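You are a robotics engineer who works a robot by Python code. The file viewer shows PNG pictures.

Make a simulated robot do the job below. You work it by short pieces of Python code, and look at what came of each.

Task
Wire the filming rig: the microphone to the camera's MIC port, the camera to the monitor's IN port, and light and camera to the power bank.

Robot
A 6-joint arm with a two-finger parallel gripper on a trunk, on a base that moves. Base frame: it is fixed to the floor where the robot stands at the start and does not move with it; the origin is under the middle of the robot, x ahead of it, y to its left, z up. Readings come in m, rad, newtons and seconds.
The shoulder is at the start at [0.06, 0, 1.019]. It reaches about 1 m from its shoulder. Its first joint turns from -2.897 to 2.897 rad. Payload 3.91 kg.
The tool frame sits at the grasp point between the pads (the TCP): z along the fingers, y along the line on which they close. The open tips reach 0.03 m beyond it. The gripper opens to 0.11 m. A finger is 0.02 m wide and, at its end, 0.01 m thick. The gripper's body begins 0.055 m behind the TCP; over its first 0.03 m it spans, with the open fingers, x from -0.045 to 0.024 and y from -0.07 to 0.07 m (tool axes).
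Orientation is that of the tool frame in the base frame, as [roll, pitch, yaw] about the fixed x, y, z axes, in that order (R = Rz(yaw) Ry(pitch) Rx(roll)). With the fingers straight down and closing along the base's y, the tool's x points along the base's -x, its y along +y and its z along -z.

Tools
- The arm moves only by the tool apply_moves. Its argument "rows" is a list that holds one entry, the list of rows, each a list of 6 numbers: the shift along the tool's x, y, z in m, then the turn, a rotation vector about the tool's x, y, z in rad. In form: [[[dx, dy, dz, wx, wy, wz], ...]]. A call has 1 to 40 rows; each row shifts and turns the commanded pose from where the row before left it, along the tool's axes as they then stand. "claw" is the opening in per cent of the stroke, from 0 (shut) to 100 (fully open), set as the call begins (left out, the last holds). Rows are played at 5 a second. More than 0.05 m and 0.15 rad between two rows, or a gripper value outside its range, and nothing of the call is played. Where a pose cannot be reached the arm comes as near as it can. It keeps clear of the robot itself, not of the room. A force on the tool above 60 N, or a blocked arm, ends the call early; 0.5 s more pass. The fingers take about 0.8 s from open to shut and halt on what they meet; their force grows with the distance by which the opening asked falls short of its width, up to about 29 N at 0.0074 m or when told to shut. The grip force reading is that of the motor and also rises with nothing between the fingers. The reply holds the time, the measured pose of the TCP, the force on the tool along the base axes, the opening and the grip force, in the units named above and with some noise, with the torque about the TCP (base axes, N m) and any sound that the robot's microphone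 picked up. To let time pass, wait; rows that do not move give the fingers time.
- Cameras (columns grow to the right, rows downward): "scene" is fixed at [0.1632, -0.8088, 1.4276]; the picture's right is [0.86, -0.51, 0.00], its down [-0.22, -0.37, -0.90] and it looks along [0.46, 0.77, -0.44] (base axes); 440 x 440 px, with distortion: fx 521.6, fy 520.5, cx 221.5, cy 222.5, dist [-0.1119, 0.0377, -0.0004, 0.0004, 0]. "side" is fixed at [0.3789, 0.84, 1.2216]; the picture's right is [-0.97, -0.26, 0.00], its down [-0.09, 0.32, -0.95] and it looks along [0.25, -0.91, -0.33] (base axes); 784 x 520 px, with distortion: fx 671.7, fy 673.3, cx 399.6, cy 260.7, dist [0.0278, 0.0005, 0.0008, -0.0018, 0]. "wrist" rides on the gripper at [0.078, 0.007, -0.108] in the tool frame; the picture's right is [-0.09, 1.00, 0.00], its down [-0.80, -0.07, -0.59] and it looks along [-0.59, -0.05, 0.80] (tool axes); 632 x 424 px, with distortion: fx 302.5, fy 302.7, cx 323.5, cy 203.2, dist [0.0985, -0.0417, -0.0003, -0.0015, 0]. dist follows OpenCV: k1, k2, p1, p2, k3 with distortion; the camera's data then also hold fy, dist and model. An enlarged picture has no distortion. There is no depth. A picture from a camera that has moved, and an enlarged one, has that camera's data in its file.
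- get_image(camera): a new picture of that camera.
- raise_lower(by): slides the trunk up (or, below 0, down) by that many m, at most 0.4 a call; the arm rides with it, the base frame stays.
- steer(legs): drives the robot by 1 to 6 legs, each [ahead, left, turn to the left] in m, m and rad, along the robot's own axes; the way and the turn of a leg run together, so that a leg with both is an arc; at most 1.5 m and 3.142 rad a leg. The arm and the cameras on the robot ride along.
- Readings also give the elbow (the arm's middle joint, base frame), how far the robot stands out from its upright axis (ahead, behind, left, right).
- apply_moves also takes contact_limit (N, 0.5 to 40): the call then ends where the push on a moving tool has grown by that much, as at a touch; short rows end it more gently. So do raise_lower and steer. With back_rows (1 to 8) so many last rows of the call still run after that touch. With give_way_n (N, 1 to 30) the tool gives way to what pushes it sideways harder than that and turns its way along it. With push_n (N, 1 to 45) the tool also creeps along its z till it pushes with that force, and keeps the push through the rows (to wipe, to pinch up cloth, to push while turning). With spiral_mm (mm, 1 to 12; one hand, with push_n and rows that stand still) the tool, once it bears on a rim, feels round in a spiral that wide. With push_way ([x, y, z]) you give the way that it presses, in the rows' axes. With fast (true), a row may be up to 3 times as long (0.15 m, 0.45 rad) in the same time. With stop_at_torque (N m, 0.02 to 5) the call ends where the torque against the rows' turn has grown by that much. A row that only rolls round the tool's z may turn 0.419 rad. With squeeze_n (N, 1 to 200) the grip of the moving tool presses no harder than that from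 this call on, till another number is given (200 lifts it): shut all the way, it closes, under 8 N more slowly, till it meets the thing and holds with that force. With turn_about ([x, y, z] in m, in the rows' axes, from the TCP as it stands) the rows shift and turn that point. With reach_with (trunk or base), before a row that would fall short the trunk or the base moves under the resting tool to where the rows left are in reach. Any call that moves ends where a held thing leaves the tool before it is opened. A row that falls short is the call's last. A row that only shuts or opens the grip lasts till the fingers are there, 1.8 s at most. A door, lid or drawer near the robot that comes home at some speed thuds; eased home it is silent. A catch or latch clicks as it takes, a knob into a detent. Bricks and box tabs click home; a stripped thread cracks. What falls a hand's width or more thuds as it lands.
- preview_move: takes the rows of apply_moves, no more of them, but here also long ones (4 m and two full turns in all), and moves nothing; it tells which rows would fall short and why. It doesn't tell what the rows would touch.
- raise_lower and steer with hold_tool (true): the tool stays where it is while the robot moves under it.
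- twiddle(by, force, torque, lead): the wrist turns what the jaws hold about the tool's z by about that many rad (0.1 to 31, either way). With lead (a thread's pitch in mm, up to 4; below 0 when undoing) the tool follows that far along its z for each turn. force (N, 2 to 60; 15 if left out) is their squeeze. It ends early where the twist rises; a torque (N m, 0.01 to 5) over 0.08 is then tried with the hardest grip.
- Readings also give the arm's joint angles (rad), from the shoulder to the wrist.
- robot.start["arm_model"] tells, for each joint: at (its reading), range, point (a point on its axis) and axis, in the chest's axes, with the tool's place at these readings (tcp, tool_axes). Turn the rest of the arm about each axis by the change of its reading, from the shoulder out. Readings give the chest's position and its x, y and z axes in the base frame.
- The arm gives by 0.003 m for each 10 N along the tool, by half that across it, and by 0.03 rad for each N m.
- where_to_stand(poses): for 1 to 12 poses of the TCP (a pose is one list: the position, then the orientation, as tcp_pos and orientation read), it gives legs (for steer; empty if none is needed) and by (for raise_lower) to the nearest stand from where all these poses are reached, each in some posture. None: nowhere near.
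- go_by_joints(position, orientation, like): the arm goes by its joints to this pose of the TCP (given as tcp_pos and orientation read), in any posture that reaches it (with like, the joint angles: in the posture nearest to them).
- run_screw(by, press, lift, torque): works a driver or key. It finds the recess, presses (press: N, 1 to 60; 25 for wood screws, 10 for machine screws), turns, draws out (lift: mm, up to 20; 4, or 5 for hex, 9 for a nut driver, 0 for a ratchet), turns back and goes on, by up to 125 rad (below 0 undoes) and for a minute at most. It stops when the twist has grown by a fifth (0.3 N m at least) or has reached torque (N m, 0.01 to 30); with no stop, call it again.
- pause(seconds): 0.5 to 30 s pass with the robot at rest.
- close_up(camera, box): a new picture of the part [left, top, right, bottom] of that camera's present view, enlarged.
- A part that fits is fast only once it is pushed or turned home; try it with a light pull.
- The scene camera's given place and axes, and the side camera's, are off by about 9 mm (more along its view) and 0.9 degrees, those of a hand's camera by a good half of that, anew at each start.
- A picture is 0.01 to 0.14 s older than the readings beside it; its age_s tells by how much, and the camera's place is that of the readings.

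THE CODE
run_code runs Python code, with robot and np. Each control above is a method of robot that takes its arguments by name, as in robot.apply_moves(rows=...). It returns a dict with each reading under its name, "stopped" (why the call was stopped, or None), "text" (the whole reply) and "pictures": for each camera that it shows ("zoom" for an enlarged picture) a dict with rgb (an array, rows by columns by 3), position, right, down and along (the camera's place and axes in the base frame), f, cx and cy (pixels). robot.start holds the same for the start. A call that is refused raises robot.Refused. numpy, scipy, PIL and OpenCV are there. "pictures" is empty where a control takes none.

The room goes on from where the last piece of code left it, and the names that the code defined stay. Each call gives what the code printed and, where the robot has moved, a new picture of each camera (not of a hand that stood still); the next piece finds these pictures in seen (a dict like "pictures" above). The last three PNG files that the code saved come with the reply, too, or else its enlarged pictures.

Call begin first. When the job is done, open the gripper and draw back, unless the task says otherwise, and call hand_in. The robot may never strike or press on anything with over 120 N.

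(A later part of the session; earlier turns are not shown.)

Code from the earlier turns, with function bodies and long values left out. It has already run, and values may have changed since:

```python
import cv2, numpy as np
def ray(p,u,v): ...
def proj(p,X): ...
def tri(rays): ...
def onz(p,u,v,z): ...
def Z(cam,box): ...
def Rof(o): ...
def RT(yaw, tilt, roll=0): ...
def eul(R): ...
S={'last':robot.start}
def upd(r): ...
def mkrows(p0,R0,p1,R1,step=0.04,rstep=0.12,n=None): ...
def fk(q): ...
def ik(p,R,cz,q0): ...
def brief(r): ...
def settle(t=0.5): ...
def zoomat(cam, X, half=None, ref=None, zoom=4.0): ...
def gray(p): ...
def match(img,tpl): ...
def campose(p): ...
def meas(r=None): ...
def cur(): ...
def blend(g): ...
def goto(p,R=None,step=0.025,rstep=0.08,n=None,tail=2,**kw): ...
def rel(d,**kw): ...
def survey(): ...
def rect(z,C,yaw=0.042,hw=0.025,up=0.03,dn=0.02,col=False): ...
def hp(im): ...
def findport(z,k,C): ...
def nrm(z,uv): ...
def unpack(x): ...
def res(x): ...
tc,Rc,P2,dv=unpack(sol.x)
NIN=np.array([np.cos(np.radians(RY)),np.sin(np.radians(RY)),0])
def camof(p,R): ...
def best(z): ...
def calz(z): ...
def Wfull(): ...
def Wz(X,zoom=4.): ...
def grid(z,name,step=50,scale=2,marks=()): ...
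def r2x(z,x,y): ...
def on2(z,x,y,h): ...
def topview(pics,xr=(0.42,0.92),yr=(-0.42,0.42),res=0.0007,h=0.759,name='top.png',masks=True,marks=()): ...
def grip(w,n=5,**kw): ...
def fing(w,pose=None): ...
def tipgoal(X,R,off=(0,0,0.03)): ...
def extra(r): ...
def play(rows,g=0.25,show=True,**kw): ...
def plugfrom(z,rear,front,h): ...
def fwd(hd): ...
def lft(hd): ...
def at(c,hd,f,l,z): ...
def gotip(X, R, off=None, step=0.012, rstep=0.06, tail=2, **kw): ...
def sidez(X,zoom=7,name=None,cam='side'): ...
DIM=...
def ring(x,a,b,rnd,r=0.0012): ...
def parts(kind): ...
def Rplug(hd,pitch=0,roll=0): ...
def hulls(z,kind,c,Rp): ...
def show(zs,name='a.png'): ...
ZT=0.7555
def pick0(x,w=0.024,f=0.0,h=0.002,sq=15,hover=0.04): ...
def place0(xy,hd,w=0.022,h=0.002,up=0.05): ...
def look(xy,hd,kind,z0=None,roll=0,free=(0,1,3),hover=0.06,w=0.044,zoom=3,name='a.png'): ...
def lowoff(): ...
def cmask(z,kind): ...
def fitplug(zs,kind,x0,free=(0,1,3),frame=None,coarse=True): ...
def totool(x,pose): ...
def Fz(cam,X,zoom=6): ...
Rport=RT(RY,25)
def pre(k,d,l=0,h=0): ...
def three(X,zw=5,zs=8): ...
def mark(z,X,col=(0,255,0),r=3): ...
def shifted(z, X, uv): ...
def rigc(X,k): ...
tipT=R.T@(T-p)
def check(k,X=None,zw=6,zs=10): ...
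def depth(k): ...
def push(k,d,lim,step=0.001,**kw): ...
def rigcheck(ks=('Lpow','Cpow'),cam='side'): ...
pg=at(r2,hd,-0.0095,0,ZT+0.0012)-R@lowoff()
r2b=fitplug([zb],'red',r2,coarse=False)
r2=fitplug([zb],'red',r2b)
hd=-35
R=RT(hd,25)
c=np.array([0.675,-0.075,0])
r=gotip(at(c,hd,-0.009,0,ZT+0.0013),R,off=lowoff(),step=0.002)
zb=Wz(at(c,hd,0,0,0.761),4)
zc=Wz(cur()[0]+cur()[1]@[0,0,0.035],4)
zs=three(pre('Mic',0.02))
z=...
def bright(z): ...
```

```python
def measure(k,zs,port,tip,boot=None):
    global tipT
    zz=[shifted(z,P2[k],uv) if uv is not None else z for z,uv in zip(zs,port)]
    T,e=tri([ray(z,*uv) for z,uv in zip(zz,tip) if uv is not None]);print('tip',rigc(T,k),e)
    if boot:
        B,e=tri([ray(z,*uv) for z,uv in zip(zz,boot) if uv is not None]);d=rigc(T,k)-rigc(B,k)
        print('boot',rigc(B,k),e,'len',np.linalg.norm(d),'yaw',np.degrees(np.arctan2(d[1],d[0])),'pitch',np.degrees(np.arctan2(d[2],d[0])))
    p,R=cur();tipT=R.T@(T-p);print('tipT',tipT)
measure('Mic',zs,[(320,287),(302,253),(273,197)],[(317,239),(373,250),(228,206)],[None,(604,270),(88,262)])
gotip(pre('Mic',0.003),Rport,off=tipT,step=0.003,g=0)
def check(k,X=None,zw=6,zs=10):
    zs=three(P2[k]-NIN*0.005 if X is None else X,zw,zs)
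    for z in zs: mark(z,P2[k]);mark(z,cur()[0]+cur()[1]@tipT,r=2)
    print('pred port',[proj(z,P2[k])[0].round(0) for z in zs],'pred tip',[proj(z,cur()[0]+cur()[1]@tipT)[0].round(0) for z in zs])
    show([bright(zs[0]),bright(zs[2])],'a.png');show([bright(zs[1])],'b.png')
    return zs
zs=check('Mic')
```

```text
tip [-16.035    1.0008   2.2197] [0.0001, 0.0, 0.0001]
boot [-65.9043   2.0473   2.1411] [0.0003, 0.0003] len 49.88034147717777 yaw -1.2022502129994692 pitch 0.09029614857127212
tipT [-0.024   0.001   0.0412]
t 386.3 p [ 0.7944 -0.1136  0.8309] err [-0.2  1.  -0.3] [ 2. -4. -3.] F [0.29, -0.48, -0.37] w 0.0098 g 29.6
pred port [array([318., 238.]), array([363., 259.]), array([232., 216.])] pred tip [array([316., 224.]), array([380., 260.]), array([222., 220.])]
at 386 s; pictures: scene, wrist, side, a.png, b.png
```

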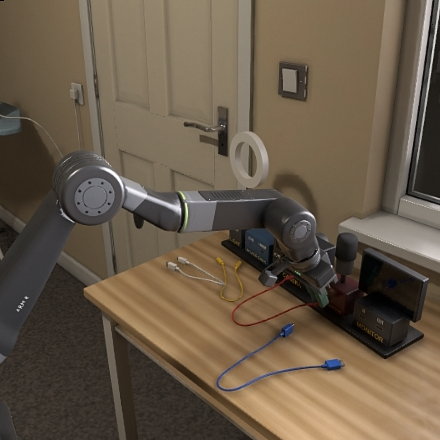

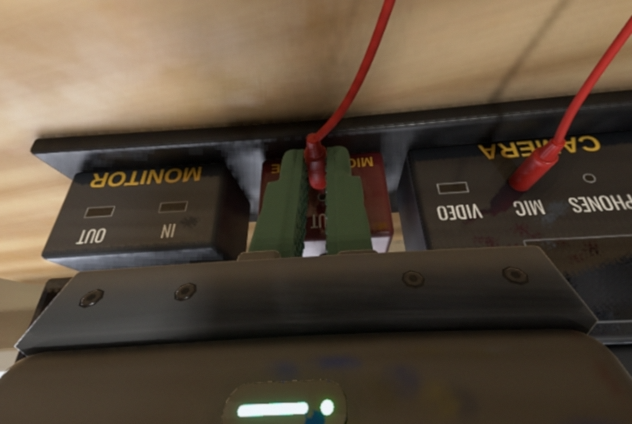

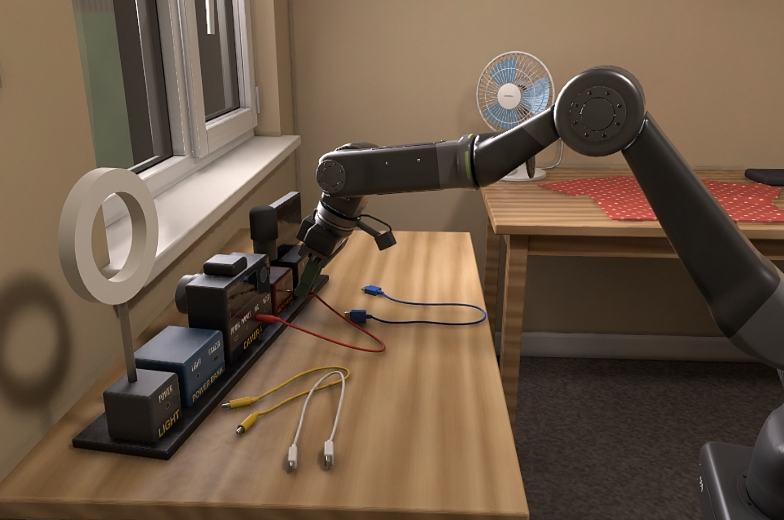

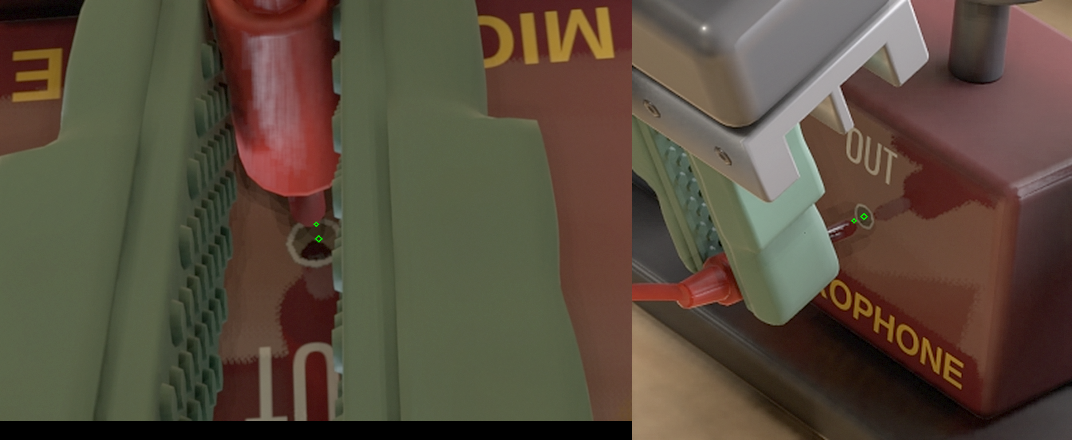

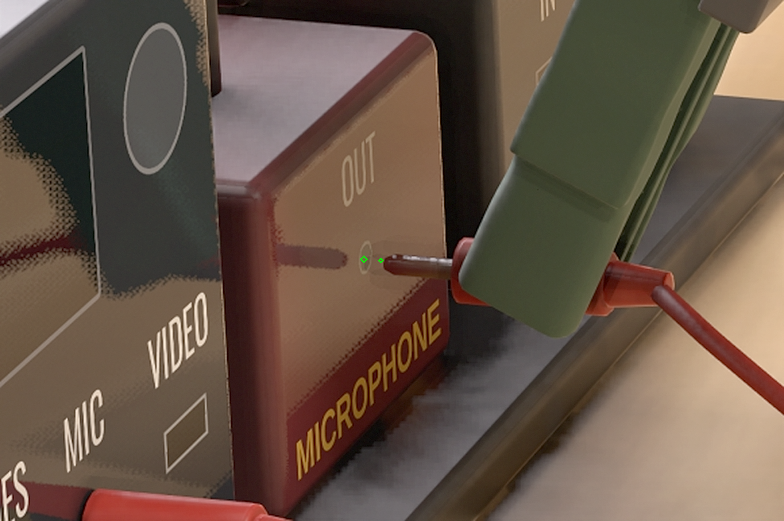

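```python
def fin(r): return -np.array(r.get('mean force',r['ft_force']))@NIN
def seat(k,L,fmax=20,first=6):
    snapped=False
    while True:
        d=depth(k)[0]
        r=push(k,0.003 if d<L-6 else 0.0015,10,step=0.00075)
        if 'snap' in r['text'] or 'click' in r['text']: snapped=True;break
        d=depth(k)[0]
        if r['stopped'] or fin(r)>fmax or (d<4 and fin(r)>first) or d>L+7: break
    return snapped
def finish(k,w,up=0.04):
    push(k,0.001,10,step=0.0005)
    for i in range(8):
        r=push(k,-0.001,10,step=0.0005)
        if fin(r)<-1.5: break
    push(k,0.0007,10)
    play([[0.]*6]*4,claw=w/0.11*100,g=0)
    p,R=cur();goto(p-R[:,2]*up,step=0.006)
rel((0,0.0002,0.0005),g=0,show=False)
ok=seat('Mic',14);print(ok)
if ok: finish('Mic',0.019)
z=Fz('side',P2['Mic']-NIN*0.01+[0,0.04,0],7);show([bright(z)],'b.png');rigcheck()
```

```text
t 388.6 p [ 0.7974 -0.1133  0.8314] err [ 0.5 -1.  -0.7] [ 2. -4. -3.] F [-0.27, -0.07, -0.25] w 0.0098 g 29.0
   tip [0.  0.2 0.5] torque [0.0, 0.01, 0.0]
t 390.2 p [ 0.8004 -0.1131  0.8314] err [-0.3  0.6  0.1] [ 5. -1.  4.] F [-1.16, 1.97, -0.2] w 0.0098 g 29.1
   tip [3.  0.2 0.5] torque [0.06, 0.05, 0.08]
t 391.8 p [ 0.8034 -0.1129  0.8314] err [0.  0.9 0.2] [7. 5. 5.] F [-3.36, 2.42, -0.21] w 0.0098 g 29.5
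   tip [6.  0.2 0.5] torque [0.06, 0.12, 0.08]
t 393.4 p [ 0.8064 -0.1128  0.8314] err [ 0.7  0.7 -0.5] [2. 0. 6.] F [-3.82, 1.96, 0.87] w 0.0098 g 29.4
   tip [9.  0.2 0.5] torque [0.06, 0.07, 0.07]
t 394.6 p [ 0.8079 -0.1127  0.8314] err [-0.5  0.6 -0.5] [2. 2. 7.] F [-4.83, 2.23, 0.77] w 0.0098 g 29.7
   tip [10.5  0.2  0.5] torque [0.09, 0.1, 0.12]
t 395.8 p [ 0.8094 -0.1126  0.8314] err [-2.4  0.5 -0.4] [2. 4. 6.] F [-8.03, 1.74, 1.43] w 0.0098 g 28.7
   tip [12.   0.2  0.5] torque [0.05, 0.19, 0.08]
t 397.0 p [ 0.8109 -0.1125  0.8314] err [-1.8  0.3 -0.6] [2. 4. 6.] F [-8.17, 1.71, 2.51] w 0.0098 g 29.0
   tip [13.5  0.2  0.5] torque [0.04, 0.11, 0.07]
t 398.2 p [ 0.8124 -0.1124  0.8314] err [-1.5 -0.9 -0.4] [2. 4. 6.] F [-7.67, 1.5, 2.23] w 0.0098 g 29.4 heard: snap
   tip [15.   0.2  0.5] torque [0.07, 0.1, 0.06]
True
t 399.4 p [ 0.8134 -0.1124  0.8314] err [-2.5 -0.8 -0.4] [2. 4. 6.] F [-7.61, 1.08, 2.04] w 0.0098 g 28.8
   tip [16.   0.2  0.5] torque [0.0, 0.15, 0.01]
t 400.6 p [ 0.8124 -0.1124  0.8314] err [-1.2 -0.8  0.4] [3. 6. 6.] F [-8.0, 1.45, -0.1] w 0.0098 g 28.4
   tip [15.   0.2  0.5] torque [0.04, 0.19, 0.06]
t 401.8 p [ 0.8114 -0.1125  0.8314] err [-0.2 -0.8  0.4] [3. 4. 6.] F [-5.79, 2.4, 0.08] w 0.0098 g 28.9
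   tip [14.   0.2  0.5] torque [0.05, 0.18, 0.04]
t 403.0 p [ 0.8104 -0.1125  0.8314] err [ 0.6 -0.7  0.1] [ 3. -1.  8.] F [0.84, 1.57, -0.01] w 0.0098 g 28.6
   tip [13.   0.2  0.5] torque [0.03, -0.01, 0.07]
t 404.2 p [ 0.8094 -0.1126  0.8314] err [ 1.5 -0.6  0.1] [ 3. -1.  8.] F [2.28, 1.5, -0.93] w 0.0098 g 28.7
   tip [12.   0.2  0.5] torque [0.05, -0.05, 0.04]
t 405.0 p [ 0.8101 -0.1126  0.8314] err [ 0.8 -0.6  0. ] [ 1. -6.  5.] F [2.46, 1.62, 1.65] w 0.0098 g 29.3
   tip [12.7  0.2  0.5] torque [0.04, -0.1, 0.06]
t 406.4 p [ 0.8101 -0.1126  0.8314] err [ 0.1  0.1 -1.3] [ 1. -6.  5.] F [0.71, 0.85, 0.55] w 0.019 g 0.1
t 408.3 p [ 0.7932 -0.1136  0.8671] err [ 0.  -0.4 -2.4] [ 1. -6.  5.] F [-0.04, 0.72, -0.06] w 0.019 g 0.1
rig [('Lpow', [1.0, -2.4], 0.42), ('Cpow', [0.5, -1.7], 0.56)]
at 408 s; pictures: scene, wrist, side, b.png
```

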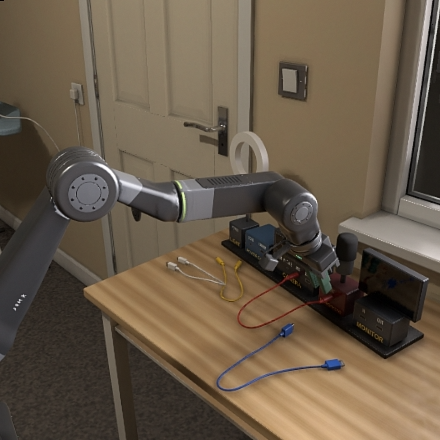

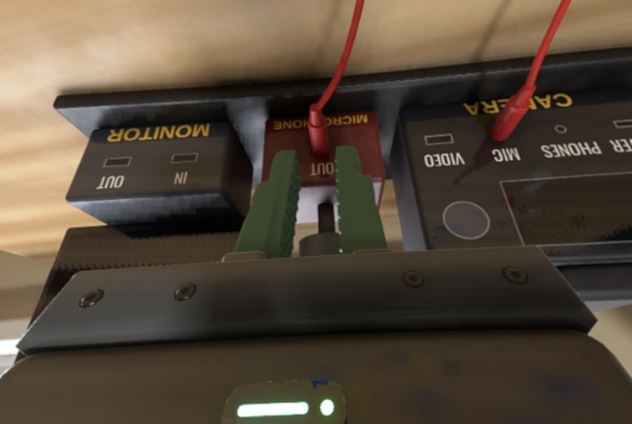

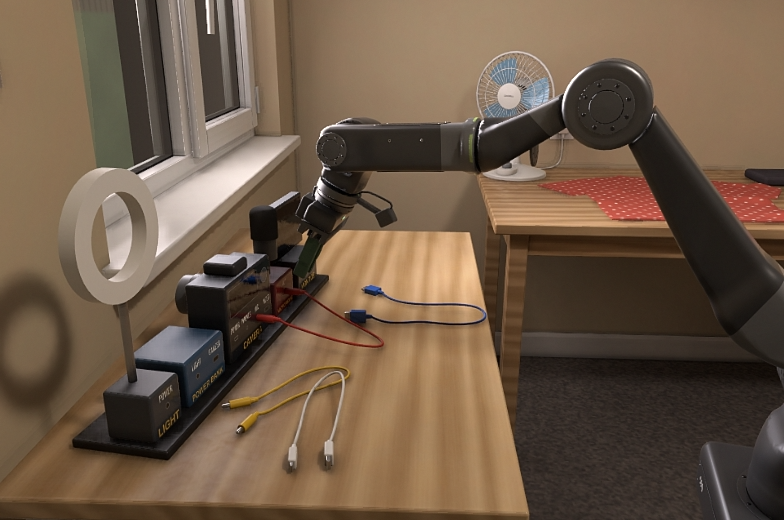

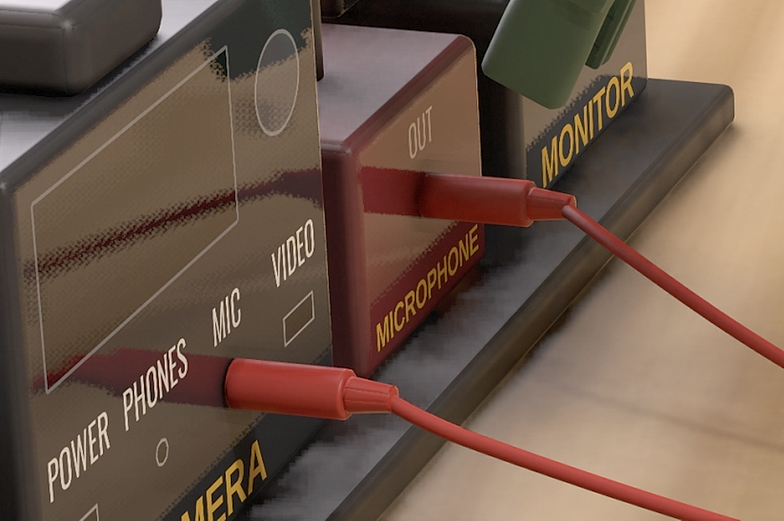

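```python
gotip((0.745,-0.12,0.86),RT(5,10),step=0.02,show=False)
b2=look((0.718,-0.12),8,'blue',roll=90,name=None,zoom=2.5);za=S['z']
zs_=Fz('side',(0.71,-0.17,0.765),5)
show([za],'a.png');show([zs_],'b.png')
```

```text
blue [ 0.7134 -0.121   0.7655 11.5656  0.     90.    ] score 0.78
at 411 s; pictures: scene, wrist, side, a.png, b.png
```

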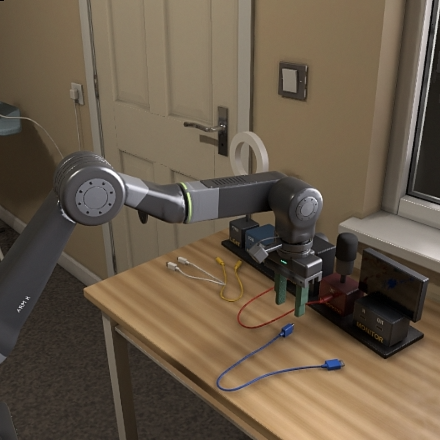

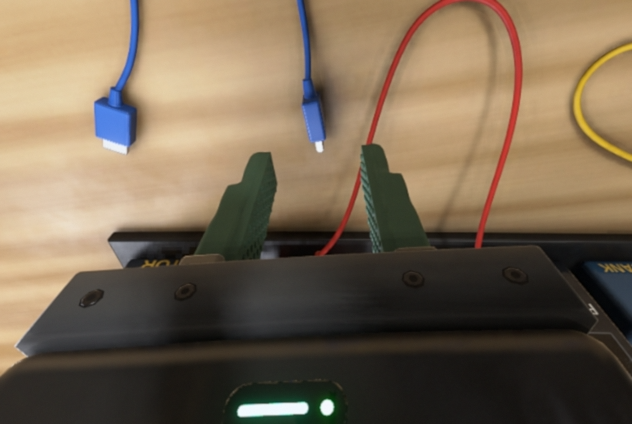

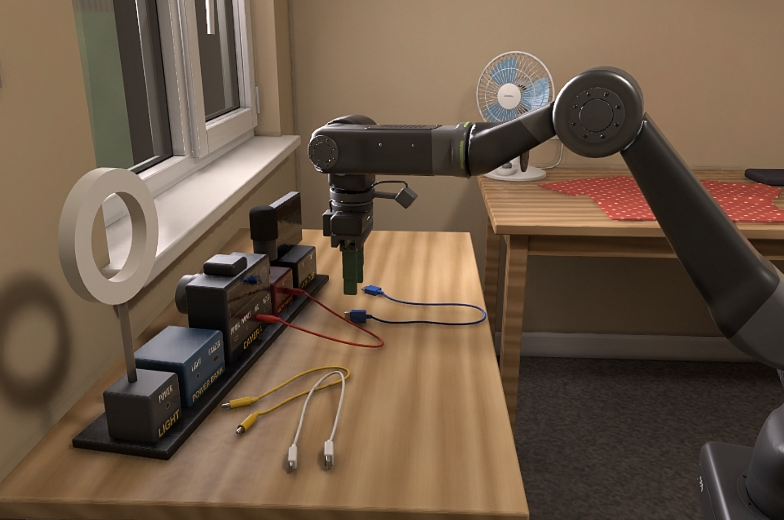

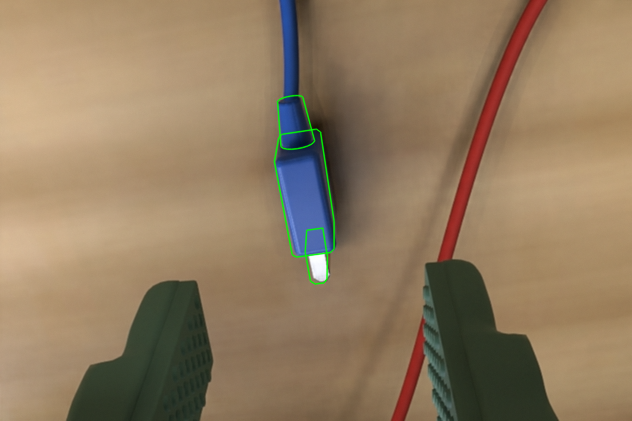

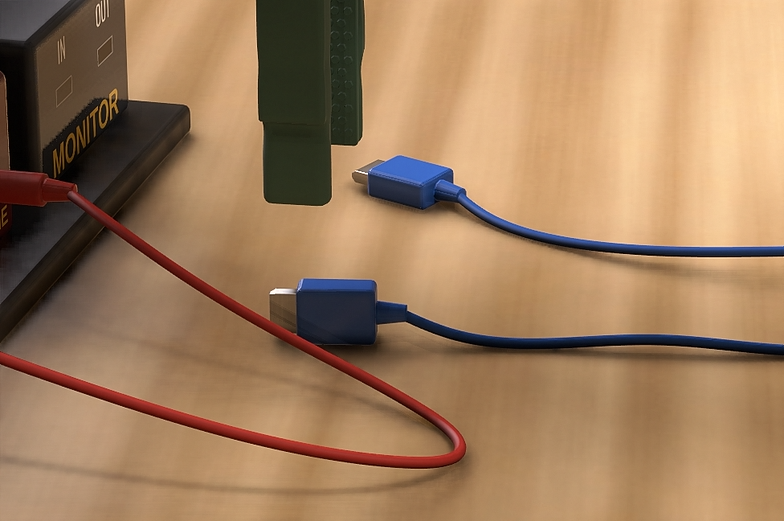

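```python
def flatten(x,kind,xy,hd2,sign,e=0.003,ph0=42,rb=0.0035,drag=0.018,back=10):
    # boot grip, lean by ph0, press the edge on the table while the hand comes upright, let go
    D=DIM[kind];hd=x[3];f=-D['L']/2-0.0115;h=D['w']/2-e
    gotip(at(x,hd,f,0,ZT+0.04),RT(hd,0),step=0.02,claw=0.02/0.11*100,show=False)
    gotip(at(x,hd,f,0,ZT+h),RT(hd,0),step=0.006)
    r=grip(0,n=6,squeeze_n=15)
    if not 0.003<r['width']<0.0082: print('odd width');return
    gotip(at(x,hd,f,0,ZT+0.025),RT(hd,0),step=0.006,show=False)
    c=np.array([xy[0],xy[1],0])
    gotip(at(c,hd2,0,0,ZT+0.025),RT(hd2,0,sign*ph0),show=False)
    gotip(at(c,hd2,0,0,ZT+0.0155),RT(hd2,0,sign*ph0),step=0.004,show=False)
    grip(0,n=3,squeeze_n=3)
    for i,ph in enumerate([ph0,ph0*0.7,ph0*0.35,0]):
        gotip(at(c,hd2,0,-sign*drag*(i+1)/4,ZT+(0.010+rb)*np.sin(np.radians(ph))+0.0008),RT(hd2,0,sign*ph),step=0.0015,rstep=0.03)
    if back: gotip(at(c,hd2,0,-sign*drag,ZT+(0.018)*np.sin(np.radians(back))+0.0008),RT(hd2,0,sign*back),step=0.002,rstep=0.04)
    S['flat']=Fz('side',at(c,hd2,0.02,-sign*drag,ZT+0.01),8)
    grip(0.016,n=5);settle(1)
    rel((0,0,0.05),step=0.01,show=False)
    return at(c,hd2,-f,-sign*drag,ZT+D['t']/2)
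c=flatten(b2,'blue',(0.695,-0.135),10,+1)
b2=look(c,10,'blue',roll=0,name=None);zs_=Fz('side',b2[:3],8)
show([S['z']],'a.png');show([S['flat'],zs_],'b.png')
```

```text
t 413.4 p [ 0.6895 -0.1261  0.7971] err [ 0.6 -0.8  0.3] [ 5.  1. -3.] F [-0.05, -0.17, 0.11] w 0.0198 g 0.1
t 415.6 p [ 0.6896 -0.1263  0.797 ] err [ 0.5 -1.5 -1.1] [4. 4. 6.] F [0.19, 0.02, -0.02] w 0.0061 g 15.4
t 422.5 p [ 0.6988 -0.158   0.7965] err [-0.3 -0.9 -0.4] [ 2.  2. -2.] F [0.5, 0.11, 0.03] w 0.0068 g 3.8
t 424.0 p [ 0.6999 -0.162   0.7913] err [0.4 0.5 1.1] [ 2.  0. -2.] F [0.95, 1.77, 2.94] w 0.0067 g 4.0
t 426.4 p [ 0.6994 -0.1601  0.793 ] err [-0.5  1.9  0. ] [-4. -5.  0.] F [-0.43, -0.03, 2.35] w 0.0067 g 4.6
t 428.9 p [ 0.6989 -0.1572  0.7931] err [ 0.2 -1.   0.1] [-2. -1.  1.] F [0.25, -0.46, 2.48] w 0.0071 g 2.7
t 431.2 p [ 0.698  -0.1524  0.7913] err [-0.4  1.3  2.2] [-3.  4. -2.] F [-1.2, 0.89, 4.39] w 0.0072 g 3.3
t 432.7 p [ 0.6987 -0.1586  0.7931] err [-1.7  0.2 -1.2] [ 0. -1. -4.] F [0.07, 0.31, 0.19] w 0.0072 g 3.3
t 434.3 p [ 0.6989 -0.1586  0.7931] err [ 2.  -0.   0.2] [-0.  1. -3.] F [0.02, 0.14, 0.12] w 0.0162 g 0.1
blue [ 0.7271 -0.1512  0.761  15.9688  0.      0.    ] score 0.86
at 438 s; pictures: scene, wrist, side, a.png, b.png
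```

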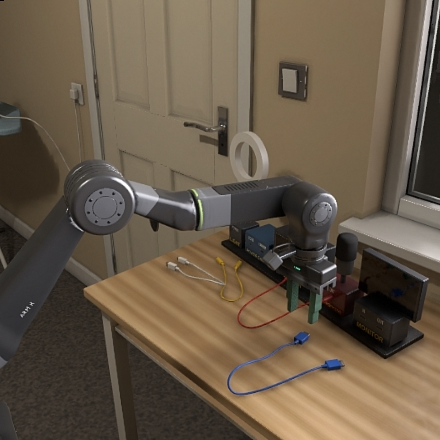

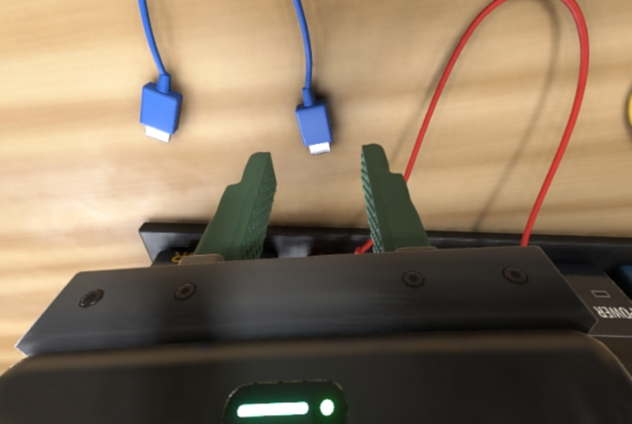

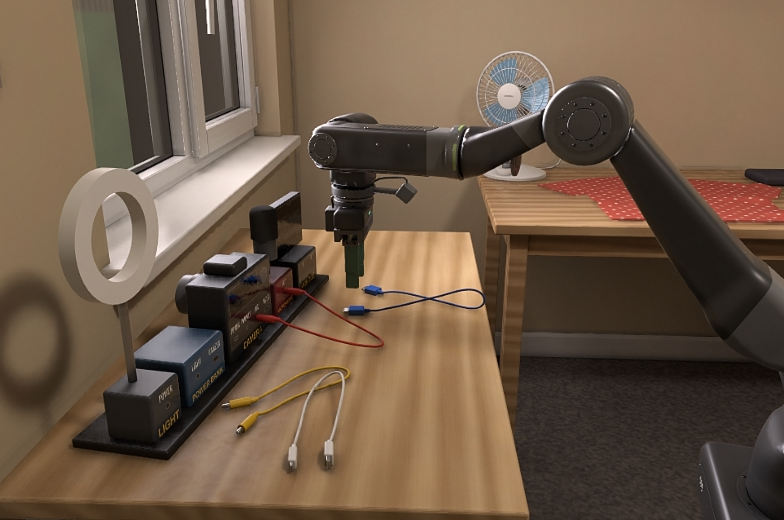

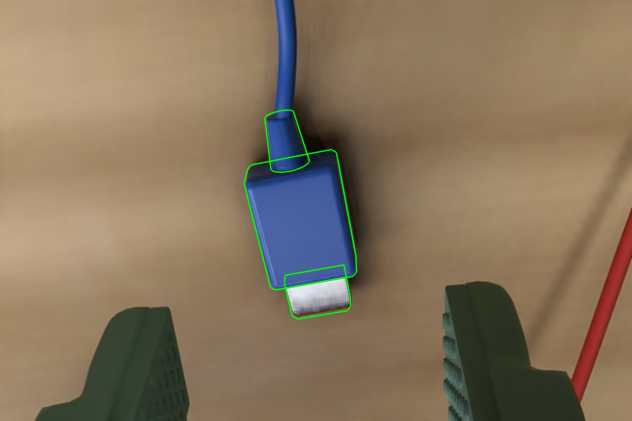

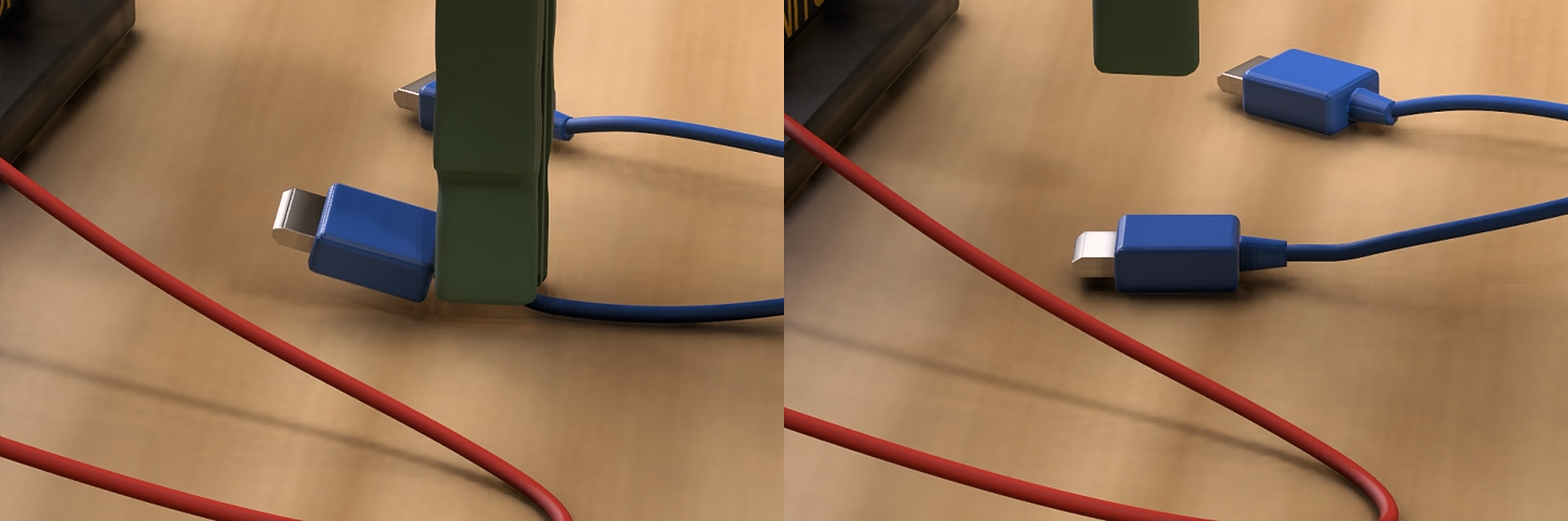

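```python
def pick25(x,kind,flow=-0.0105,margin=0.009,h=0.0013,refit=True):
    D=DIM[kind];hd=x[3];R=RT(hd,25);w=D['w']+margin
    gotip(at(x,hd,flow,0,ZT+0.03),R,off=lowoff(),claw=w/0.11*100,show=False)
    r=gotip(at(x,hd,flow,0,ZT+h),R,off=lowoff(),step=0.005)
    za=Wz(x[:3],4)
    if r['mean force'][2]>3.5:
        print('finger rests on something');show([za],'c.png');return False
    r=grip(0,n=6,squeeze_n=200)
    rel((0,0,0.03),step=0.008)
    zb=Wz(cur()[0]+cur()[1]@[0,0,0.035],4);show([bright(za),bright(zb)],'c.png')
    global tipT
    tipT=lowoff()+RT(0,25).T@np.array([-flow+D['L']/2+D['pin'][0]-0.001,0.001,D['t']/2-h+0.001])
    return abs(r['width']-D['w'])<0.003
def standoff(k,d=0.018):
    gotip(pre(k,d),Rport,off=tipT,step=0.006)
    zs=three(pre(k,0.02))
    for z in zs: mark(z,P2[k]);mark(z,cur()[0]+cur()[1]@tipT)
    print([proj(z,P2[k])[0].round(0) for z in zs])
    show([bright(zs[0]),bright(zs[2])],'a.png');show([bright(zs[1])],'b.png');return zs
if pick25(b2,'blue'):
    gotip((0.755,-0.14,0.835),RT(15,25),off=tipT,step=0.01)
    gotip((0.77,-0.05,0.84),RT(10,25),off=tipT,step=0.01)
    gotip(pre('Cvid',0.035,0,0.012),Rport,off=tipT,step=0.008)
    zs=standoff('Cvid')
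```

```text
t 442.7 p [ 0.7114 -0.1559  0.7925] err [-1.3 -1.3  0.8] [-4. -3.  3.] F [-0.03, -0.69, -0.27] w 0.0283 g 0.0
t 444.7 p [ 0.7113 -0.156   0.7926] err [-1.  -1.   0.6] [-0. -0.  2.] F [-0.02, 0.13, 0.02] w 0.0188 g 28.5
t 446.0 p [ 0.7113 -0.156   0.8231] err [ 0.3 -0.1  2. ] [-0. -0.  2.] F [-0.52, -0.04, -0.17] w 0.0187 g 29.4
t 448.1 p [ 0.7188 -0.151   0.8652] err [ 0.9 -0.6 -0.2] [-0.  2.  2.] F [-0.12, 0.01, 0.07] w 0.0187 g 28.6
t 450.6 p [ 0.7324 -0.0579  0.8704] err [-1.2 -1.1  0.4] [4. 1. 3.] F [0.3, 0.55, -0.36] w 0.0187 g 28.9
t 452.1 p [ 0.7592 -0.0397  0.8464] err [-0.6 -1.2  1.3] [-1.  2.  3.] F [-0.15, -0.29, 0.2] w 0.0187 g 29.0
t 453.4 p [ 0.7767 -0.0382  0.834 ] err [ 1.4  0.9 -0.4] [-1.  2.  3.] F [-0.09, 0.2, -0.09] w 0.0187 g 29.1
[array([319., 288.]), array([293., 252.]), array([275., 202.])]
at 453 s; pictures: scene, wrist, side, c.png, a.png, b.png
```

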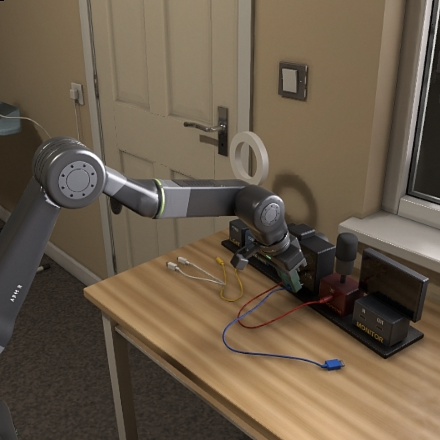

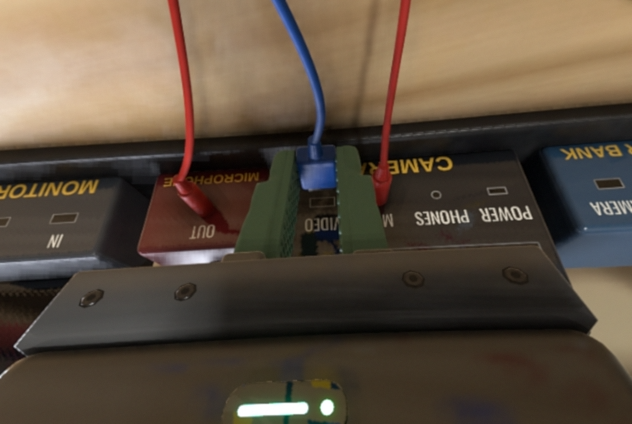

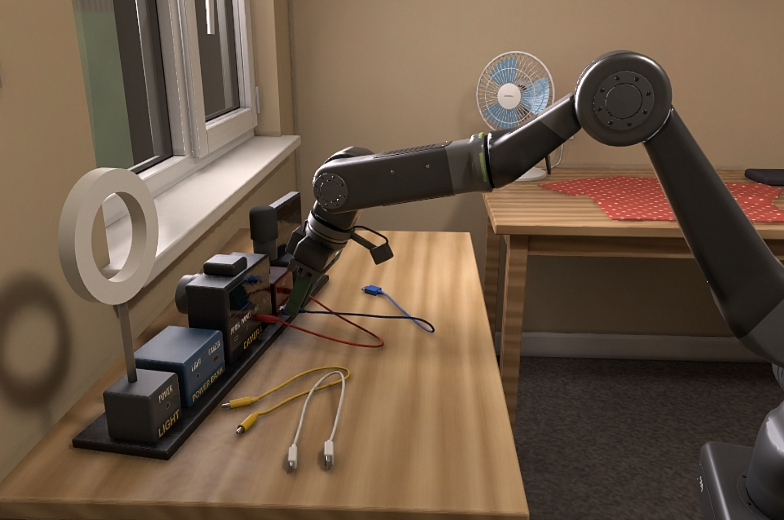

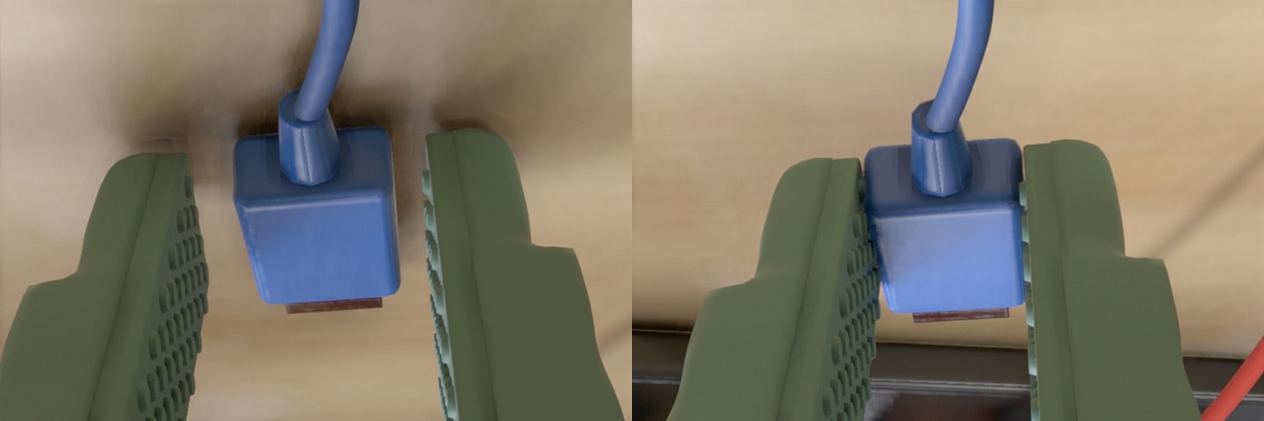

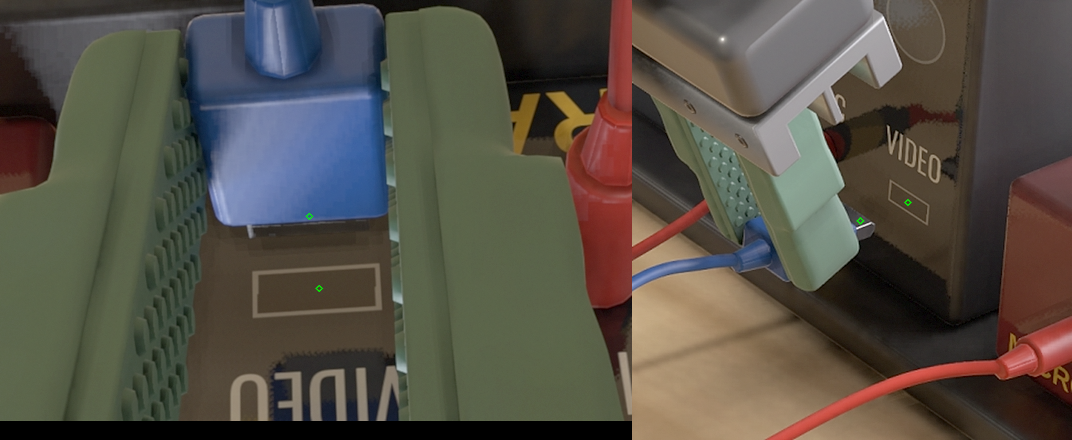

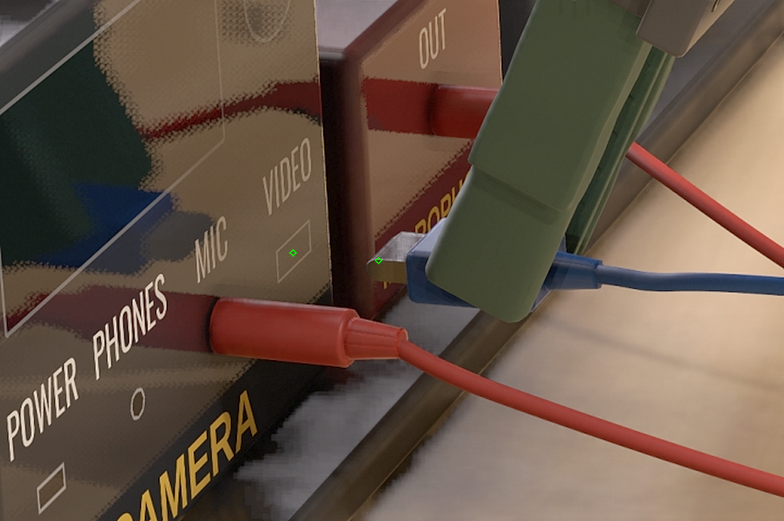

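```python
measure('Cvid',zs,[(317,291),(294,251),(276,202)],[(311,226),(381,254),None],[None,(598,273),(104,261)])
gotip(pre('Cvid',0.003),Rport,off=tipT,step=0.003,g=0)
zs=check('Cvid')
```

```text
tip [-18.2287   0.7059   1.1644] [0.0001, 0.0001]
boot [-62.4166   1.5006   1.2108] [0.0002, 0.0002] len 44.19500537166687 yaw -1.0303146042274742 pitch -0.060127746481089345
tipT [-0.0217  0.0015  0.0421]
t 455.1 p [ 0.7919 -0.038   0.8328] err [-0.5  0.5 -0.9] [-1.  3.  3.] F [-0.43, 0.38, -0.57] w 0.0187 g 29.1
pred port [array([316., 241.]), array([363., 255.]), array([236., 213.])] pred tip [array([313., 226.]), array([381., 257.]), array([226., 216.])]
at 455 s; pictures: scene, wrist, side, a.png, b.png
```

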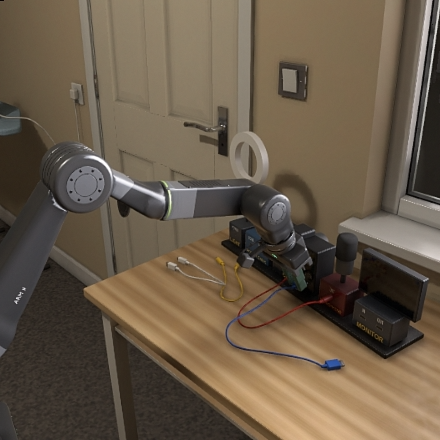

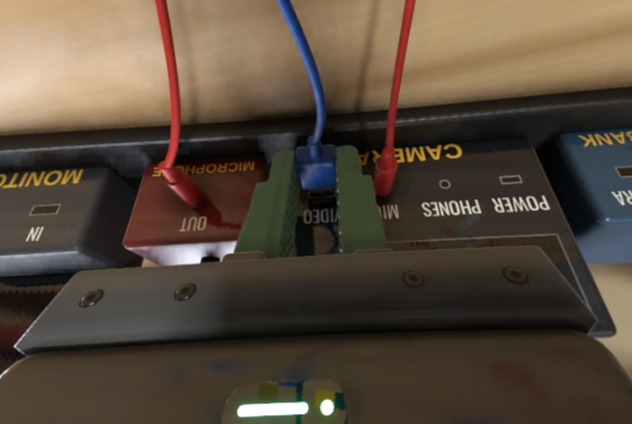

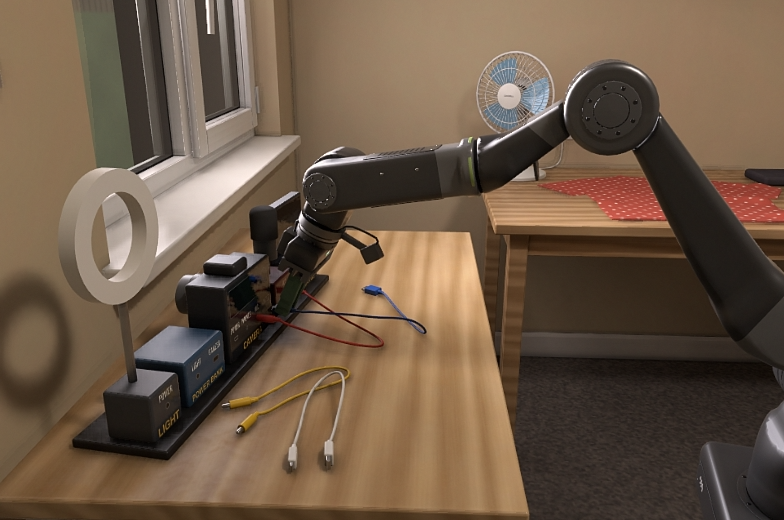

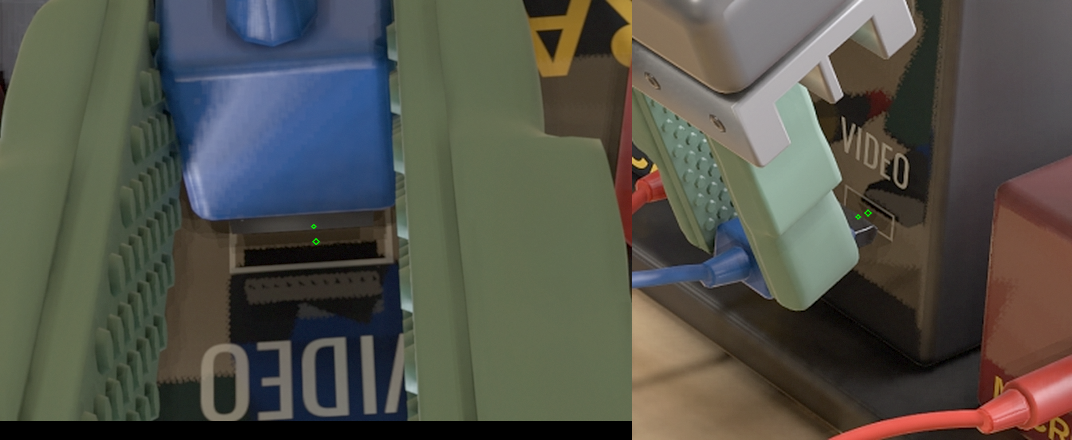

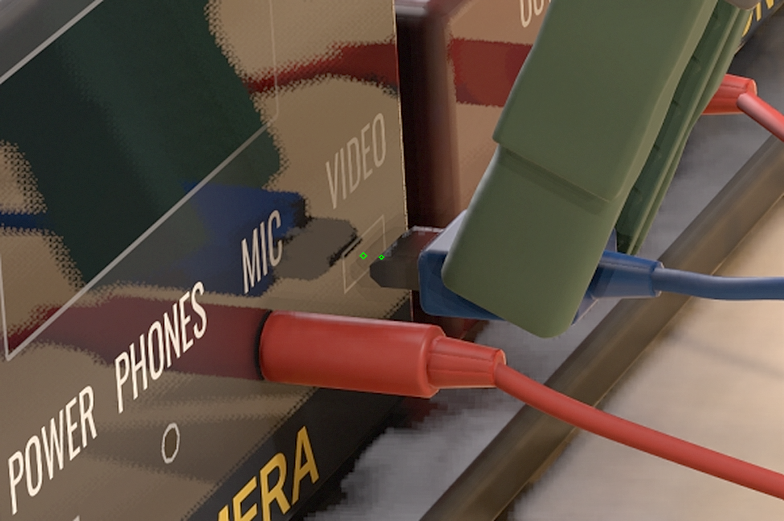

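```python
rel((0,0.0002,0.0),g=0,show=False)
ok=seat('Cvid',10,fmax=24);print(ok)
if ok: finish('Cvid',0.0255)
z=Fz('side',P2['Cvid']-NIN*0.015,9);show([bright(z)],'b.png');rigcheck()
```

```text
t 457.4 p [ 0.7949 -0.0377  0.8328] err [1.2 0.1 0.3] [-1.  2.  3.] F [-0.45, -0.08, 0.1] w 0.0187 g 29.3
   tip [0.  0.2 0. ] torque [0.02, 0.0, 0.03]
t 459.0 p [ 0.7979 -0.0375  0.8328] err [-0.7  0.3 -0.7] [0. 2. 6.] F [-2.77, 0.23, 1.46] w 0.0187 g 29.0
   tip [3.  0.2 0. ] torque [0.0, 0.01, -0.01]
t 460.6 p [ 0.8009 -0.0373  0.8328] err [-2.2  1.6  0.2] [0. 4. 3.] F [-5.63, -0.11, 2.29] w 0.0187 g 28.7
   tip [6.  0.2 0. ] torque [-0.01, 0.04, -0.01]
t 461.8 p [ 0.8024 -0.0372  0.8328] err [-2.3  0.6 -0.7] [-1. 12.  2.] F [-8.14, -0.92, 1.39] w 0.0187 g 29.0
   tip [7.5 0.2 0. ] torque [-0.04, 0.18, 0.0]
t 463.0 p [ 0.8039 -0.0372  0.8328] err [-2.3  0.9  0.2] [ 2.  5. -4.] F [-7.96, 0.17, 2.84] w 0.0187 g 29.4
   tip [9.  0.2 0. ] torque [-0.01, 0.1, 0.02]
t 464.2 p [ 0.8054 -0.0371  0.8328] err [-0.8  0.6  0.5] [ 3.  5. -3.] F [-7.92, 0.91, 3.21] w 0.0187 g 29.3 heard: snap
   tip [10.5  0.2  0. ] torque [0.02, 0.14, 0.01]
True
t 465.4 p [ 0.8064 -0.037   0.8328] err [-1.7  0.4  0.5] [ 3.  5. -3.] F [-8.3, 0.56, 2.8] w 0.0187 g 28.8
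   tip [11.5  0.2  0. ] torque [0.03, 0.12, 0.01]
t 466.6 p [ 0.8054 -0.0371  0.8328] err [-0.8  0.5  0.4] [ 3.  2. -4.] F [-6.47, 0.75, 2.02] w 0.0187 g 28.9
   tip [10.5  0.2  0. ] torque [0.02, 0.11, 0.04]
t 467.8 p [ 0.8044 -0.0371  0.8328] err [0.1 0.6 0.3] [ 3.  1. -5.] F [-2.79, 0.5, 2.21] w 0.0187 g 28.9
   tip [9.5 0.2 0. ] torque [0.01, -0.01, 0.01]
t 469.0 p [ 0.8034 -0.0372  0.8328] err [1.  0.6 0.1] [ 3. -7. -4.] F [1.27, 1.1, 2.53] w 0.0187 g 29.2
   tip [8.5 0.2 0. ] torque [0.02, -0.12, 0.04]
t 470.2 p [ 0.8024 -0.0372  0.8328] err [2.  0.6 0.1] [ 3. -7. -4.] F [2.0, 0.99, 1.85] w 0.0187 g 29.0
   tip [7.5 0.2 0. ] torque [0.04, -0.14, 0.04]
t 471.0 p [ 0.8031 -0.0372  0.8328] err [1.3 0.7 0.2] [ 2. -5. -5.] F [0.58, -0.03, 2.27] w 0.0187 g 29.4
   tip [8.2 0.2 0. ] torque [-0.01, -0.1, 0.0]
t 472.6 p [ 0.8031 -0.0372  0.8328] err [ 0.5  1.1 -1.1] [-0. -4. -7.] F [0.18, -0.2, 0.82] w 0.0258 g 0.0
t 474.5 p [ 0.7864 -0.038   0.8688] err [ 0.7  0.5 -0.9] [-0. -4. -7.] F [-0.19, 0.06, 0.11] w 0.0258 g 0.0
rig [('Lpow', [0.9, -2.4], 0.42), ('Cpow', [0.4, -1.7], 0.56)]
at 475 s; pictures: scene, wrist, side, b.png
```

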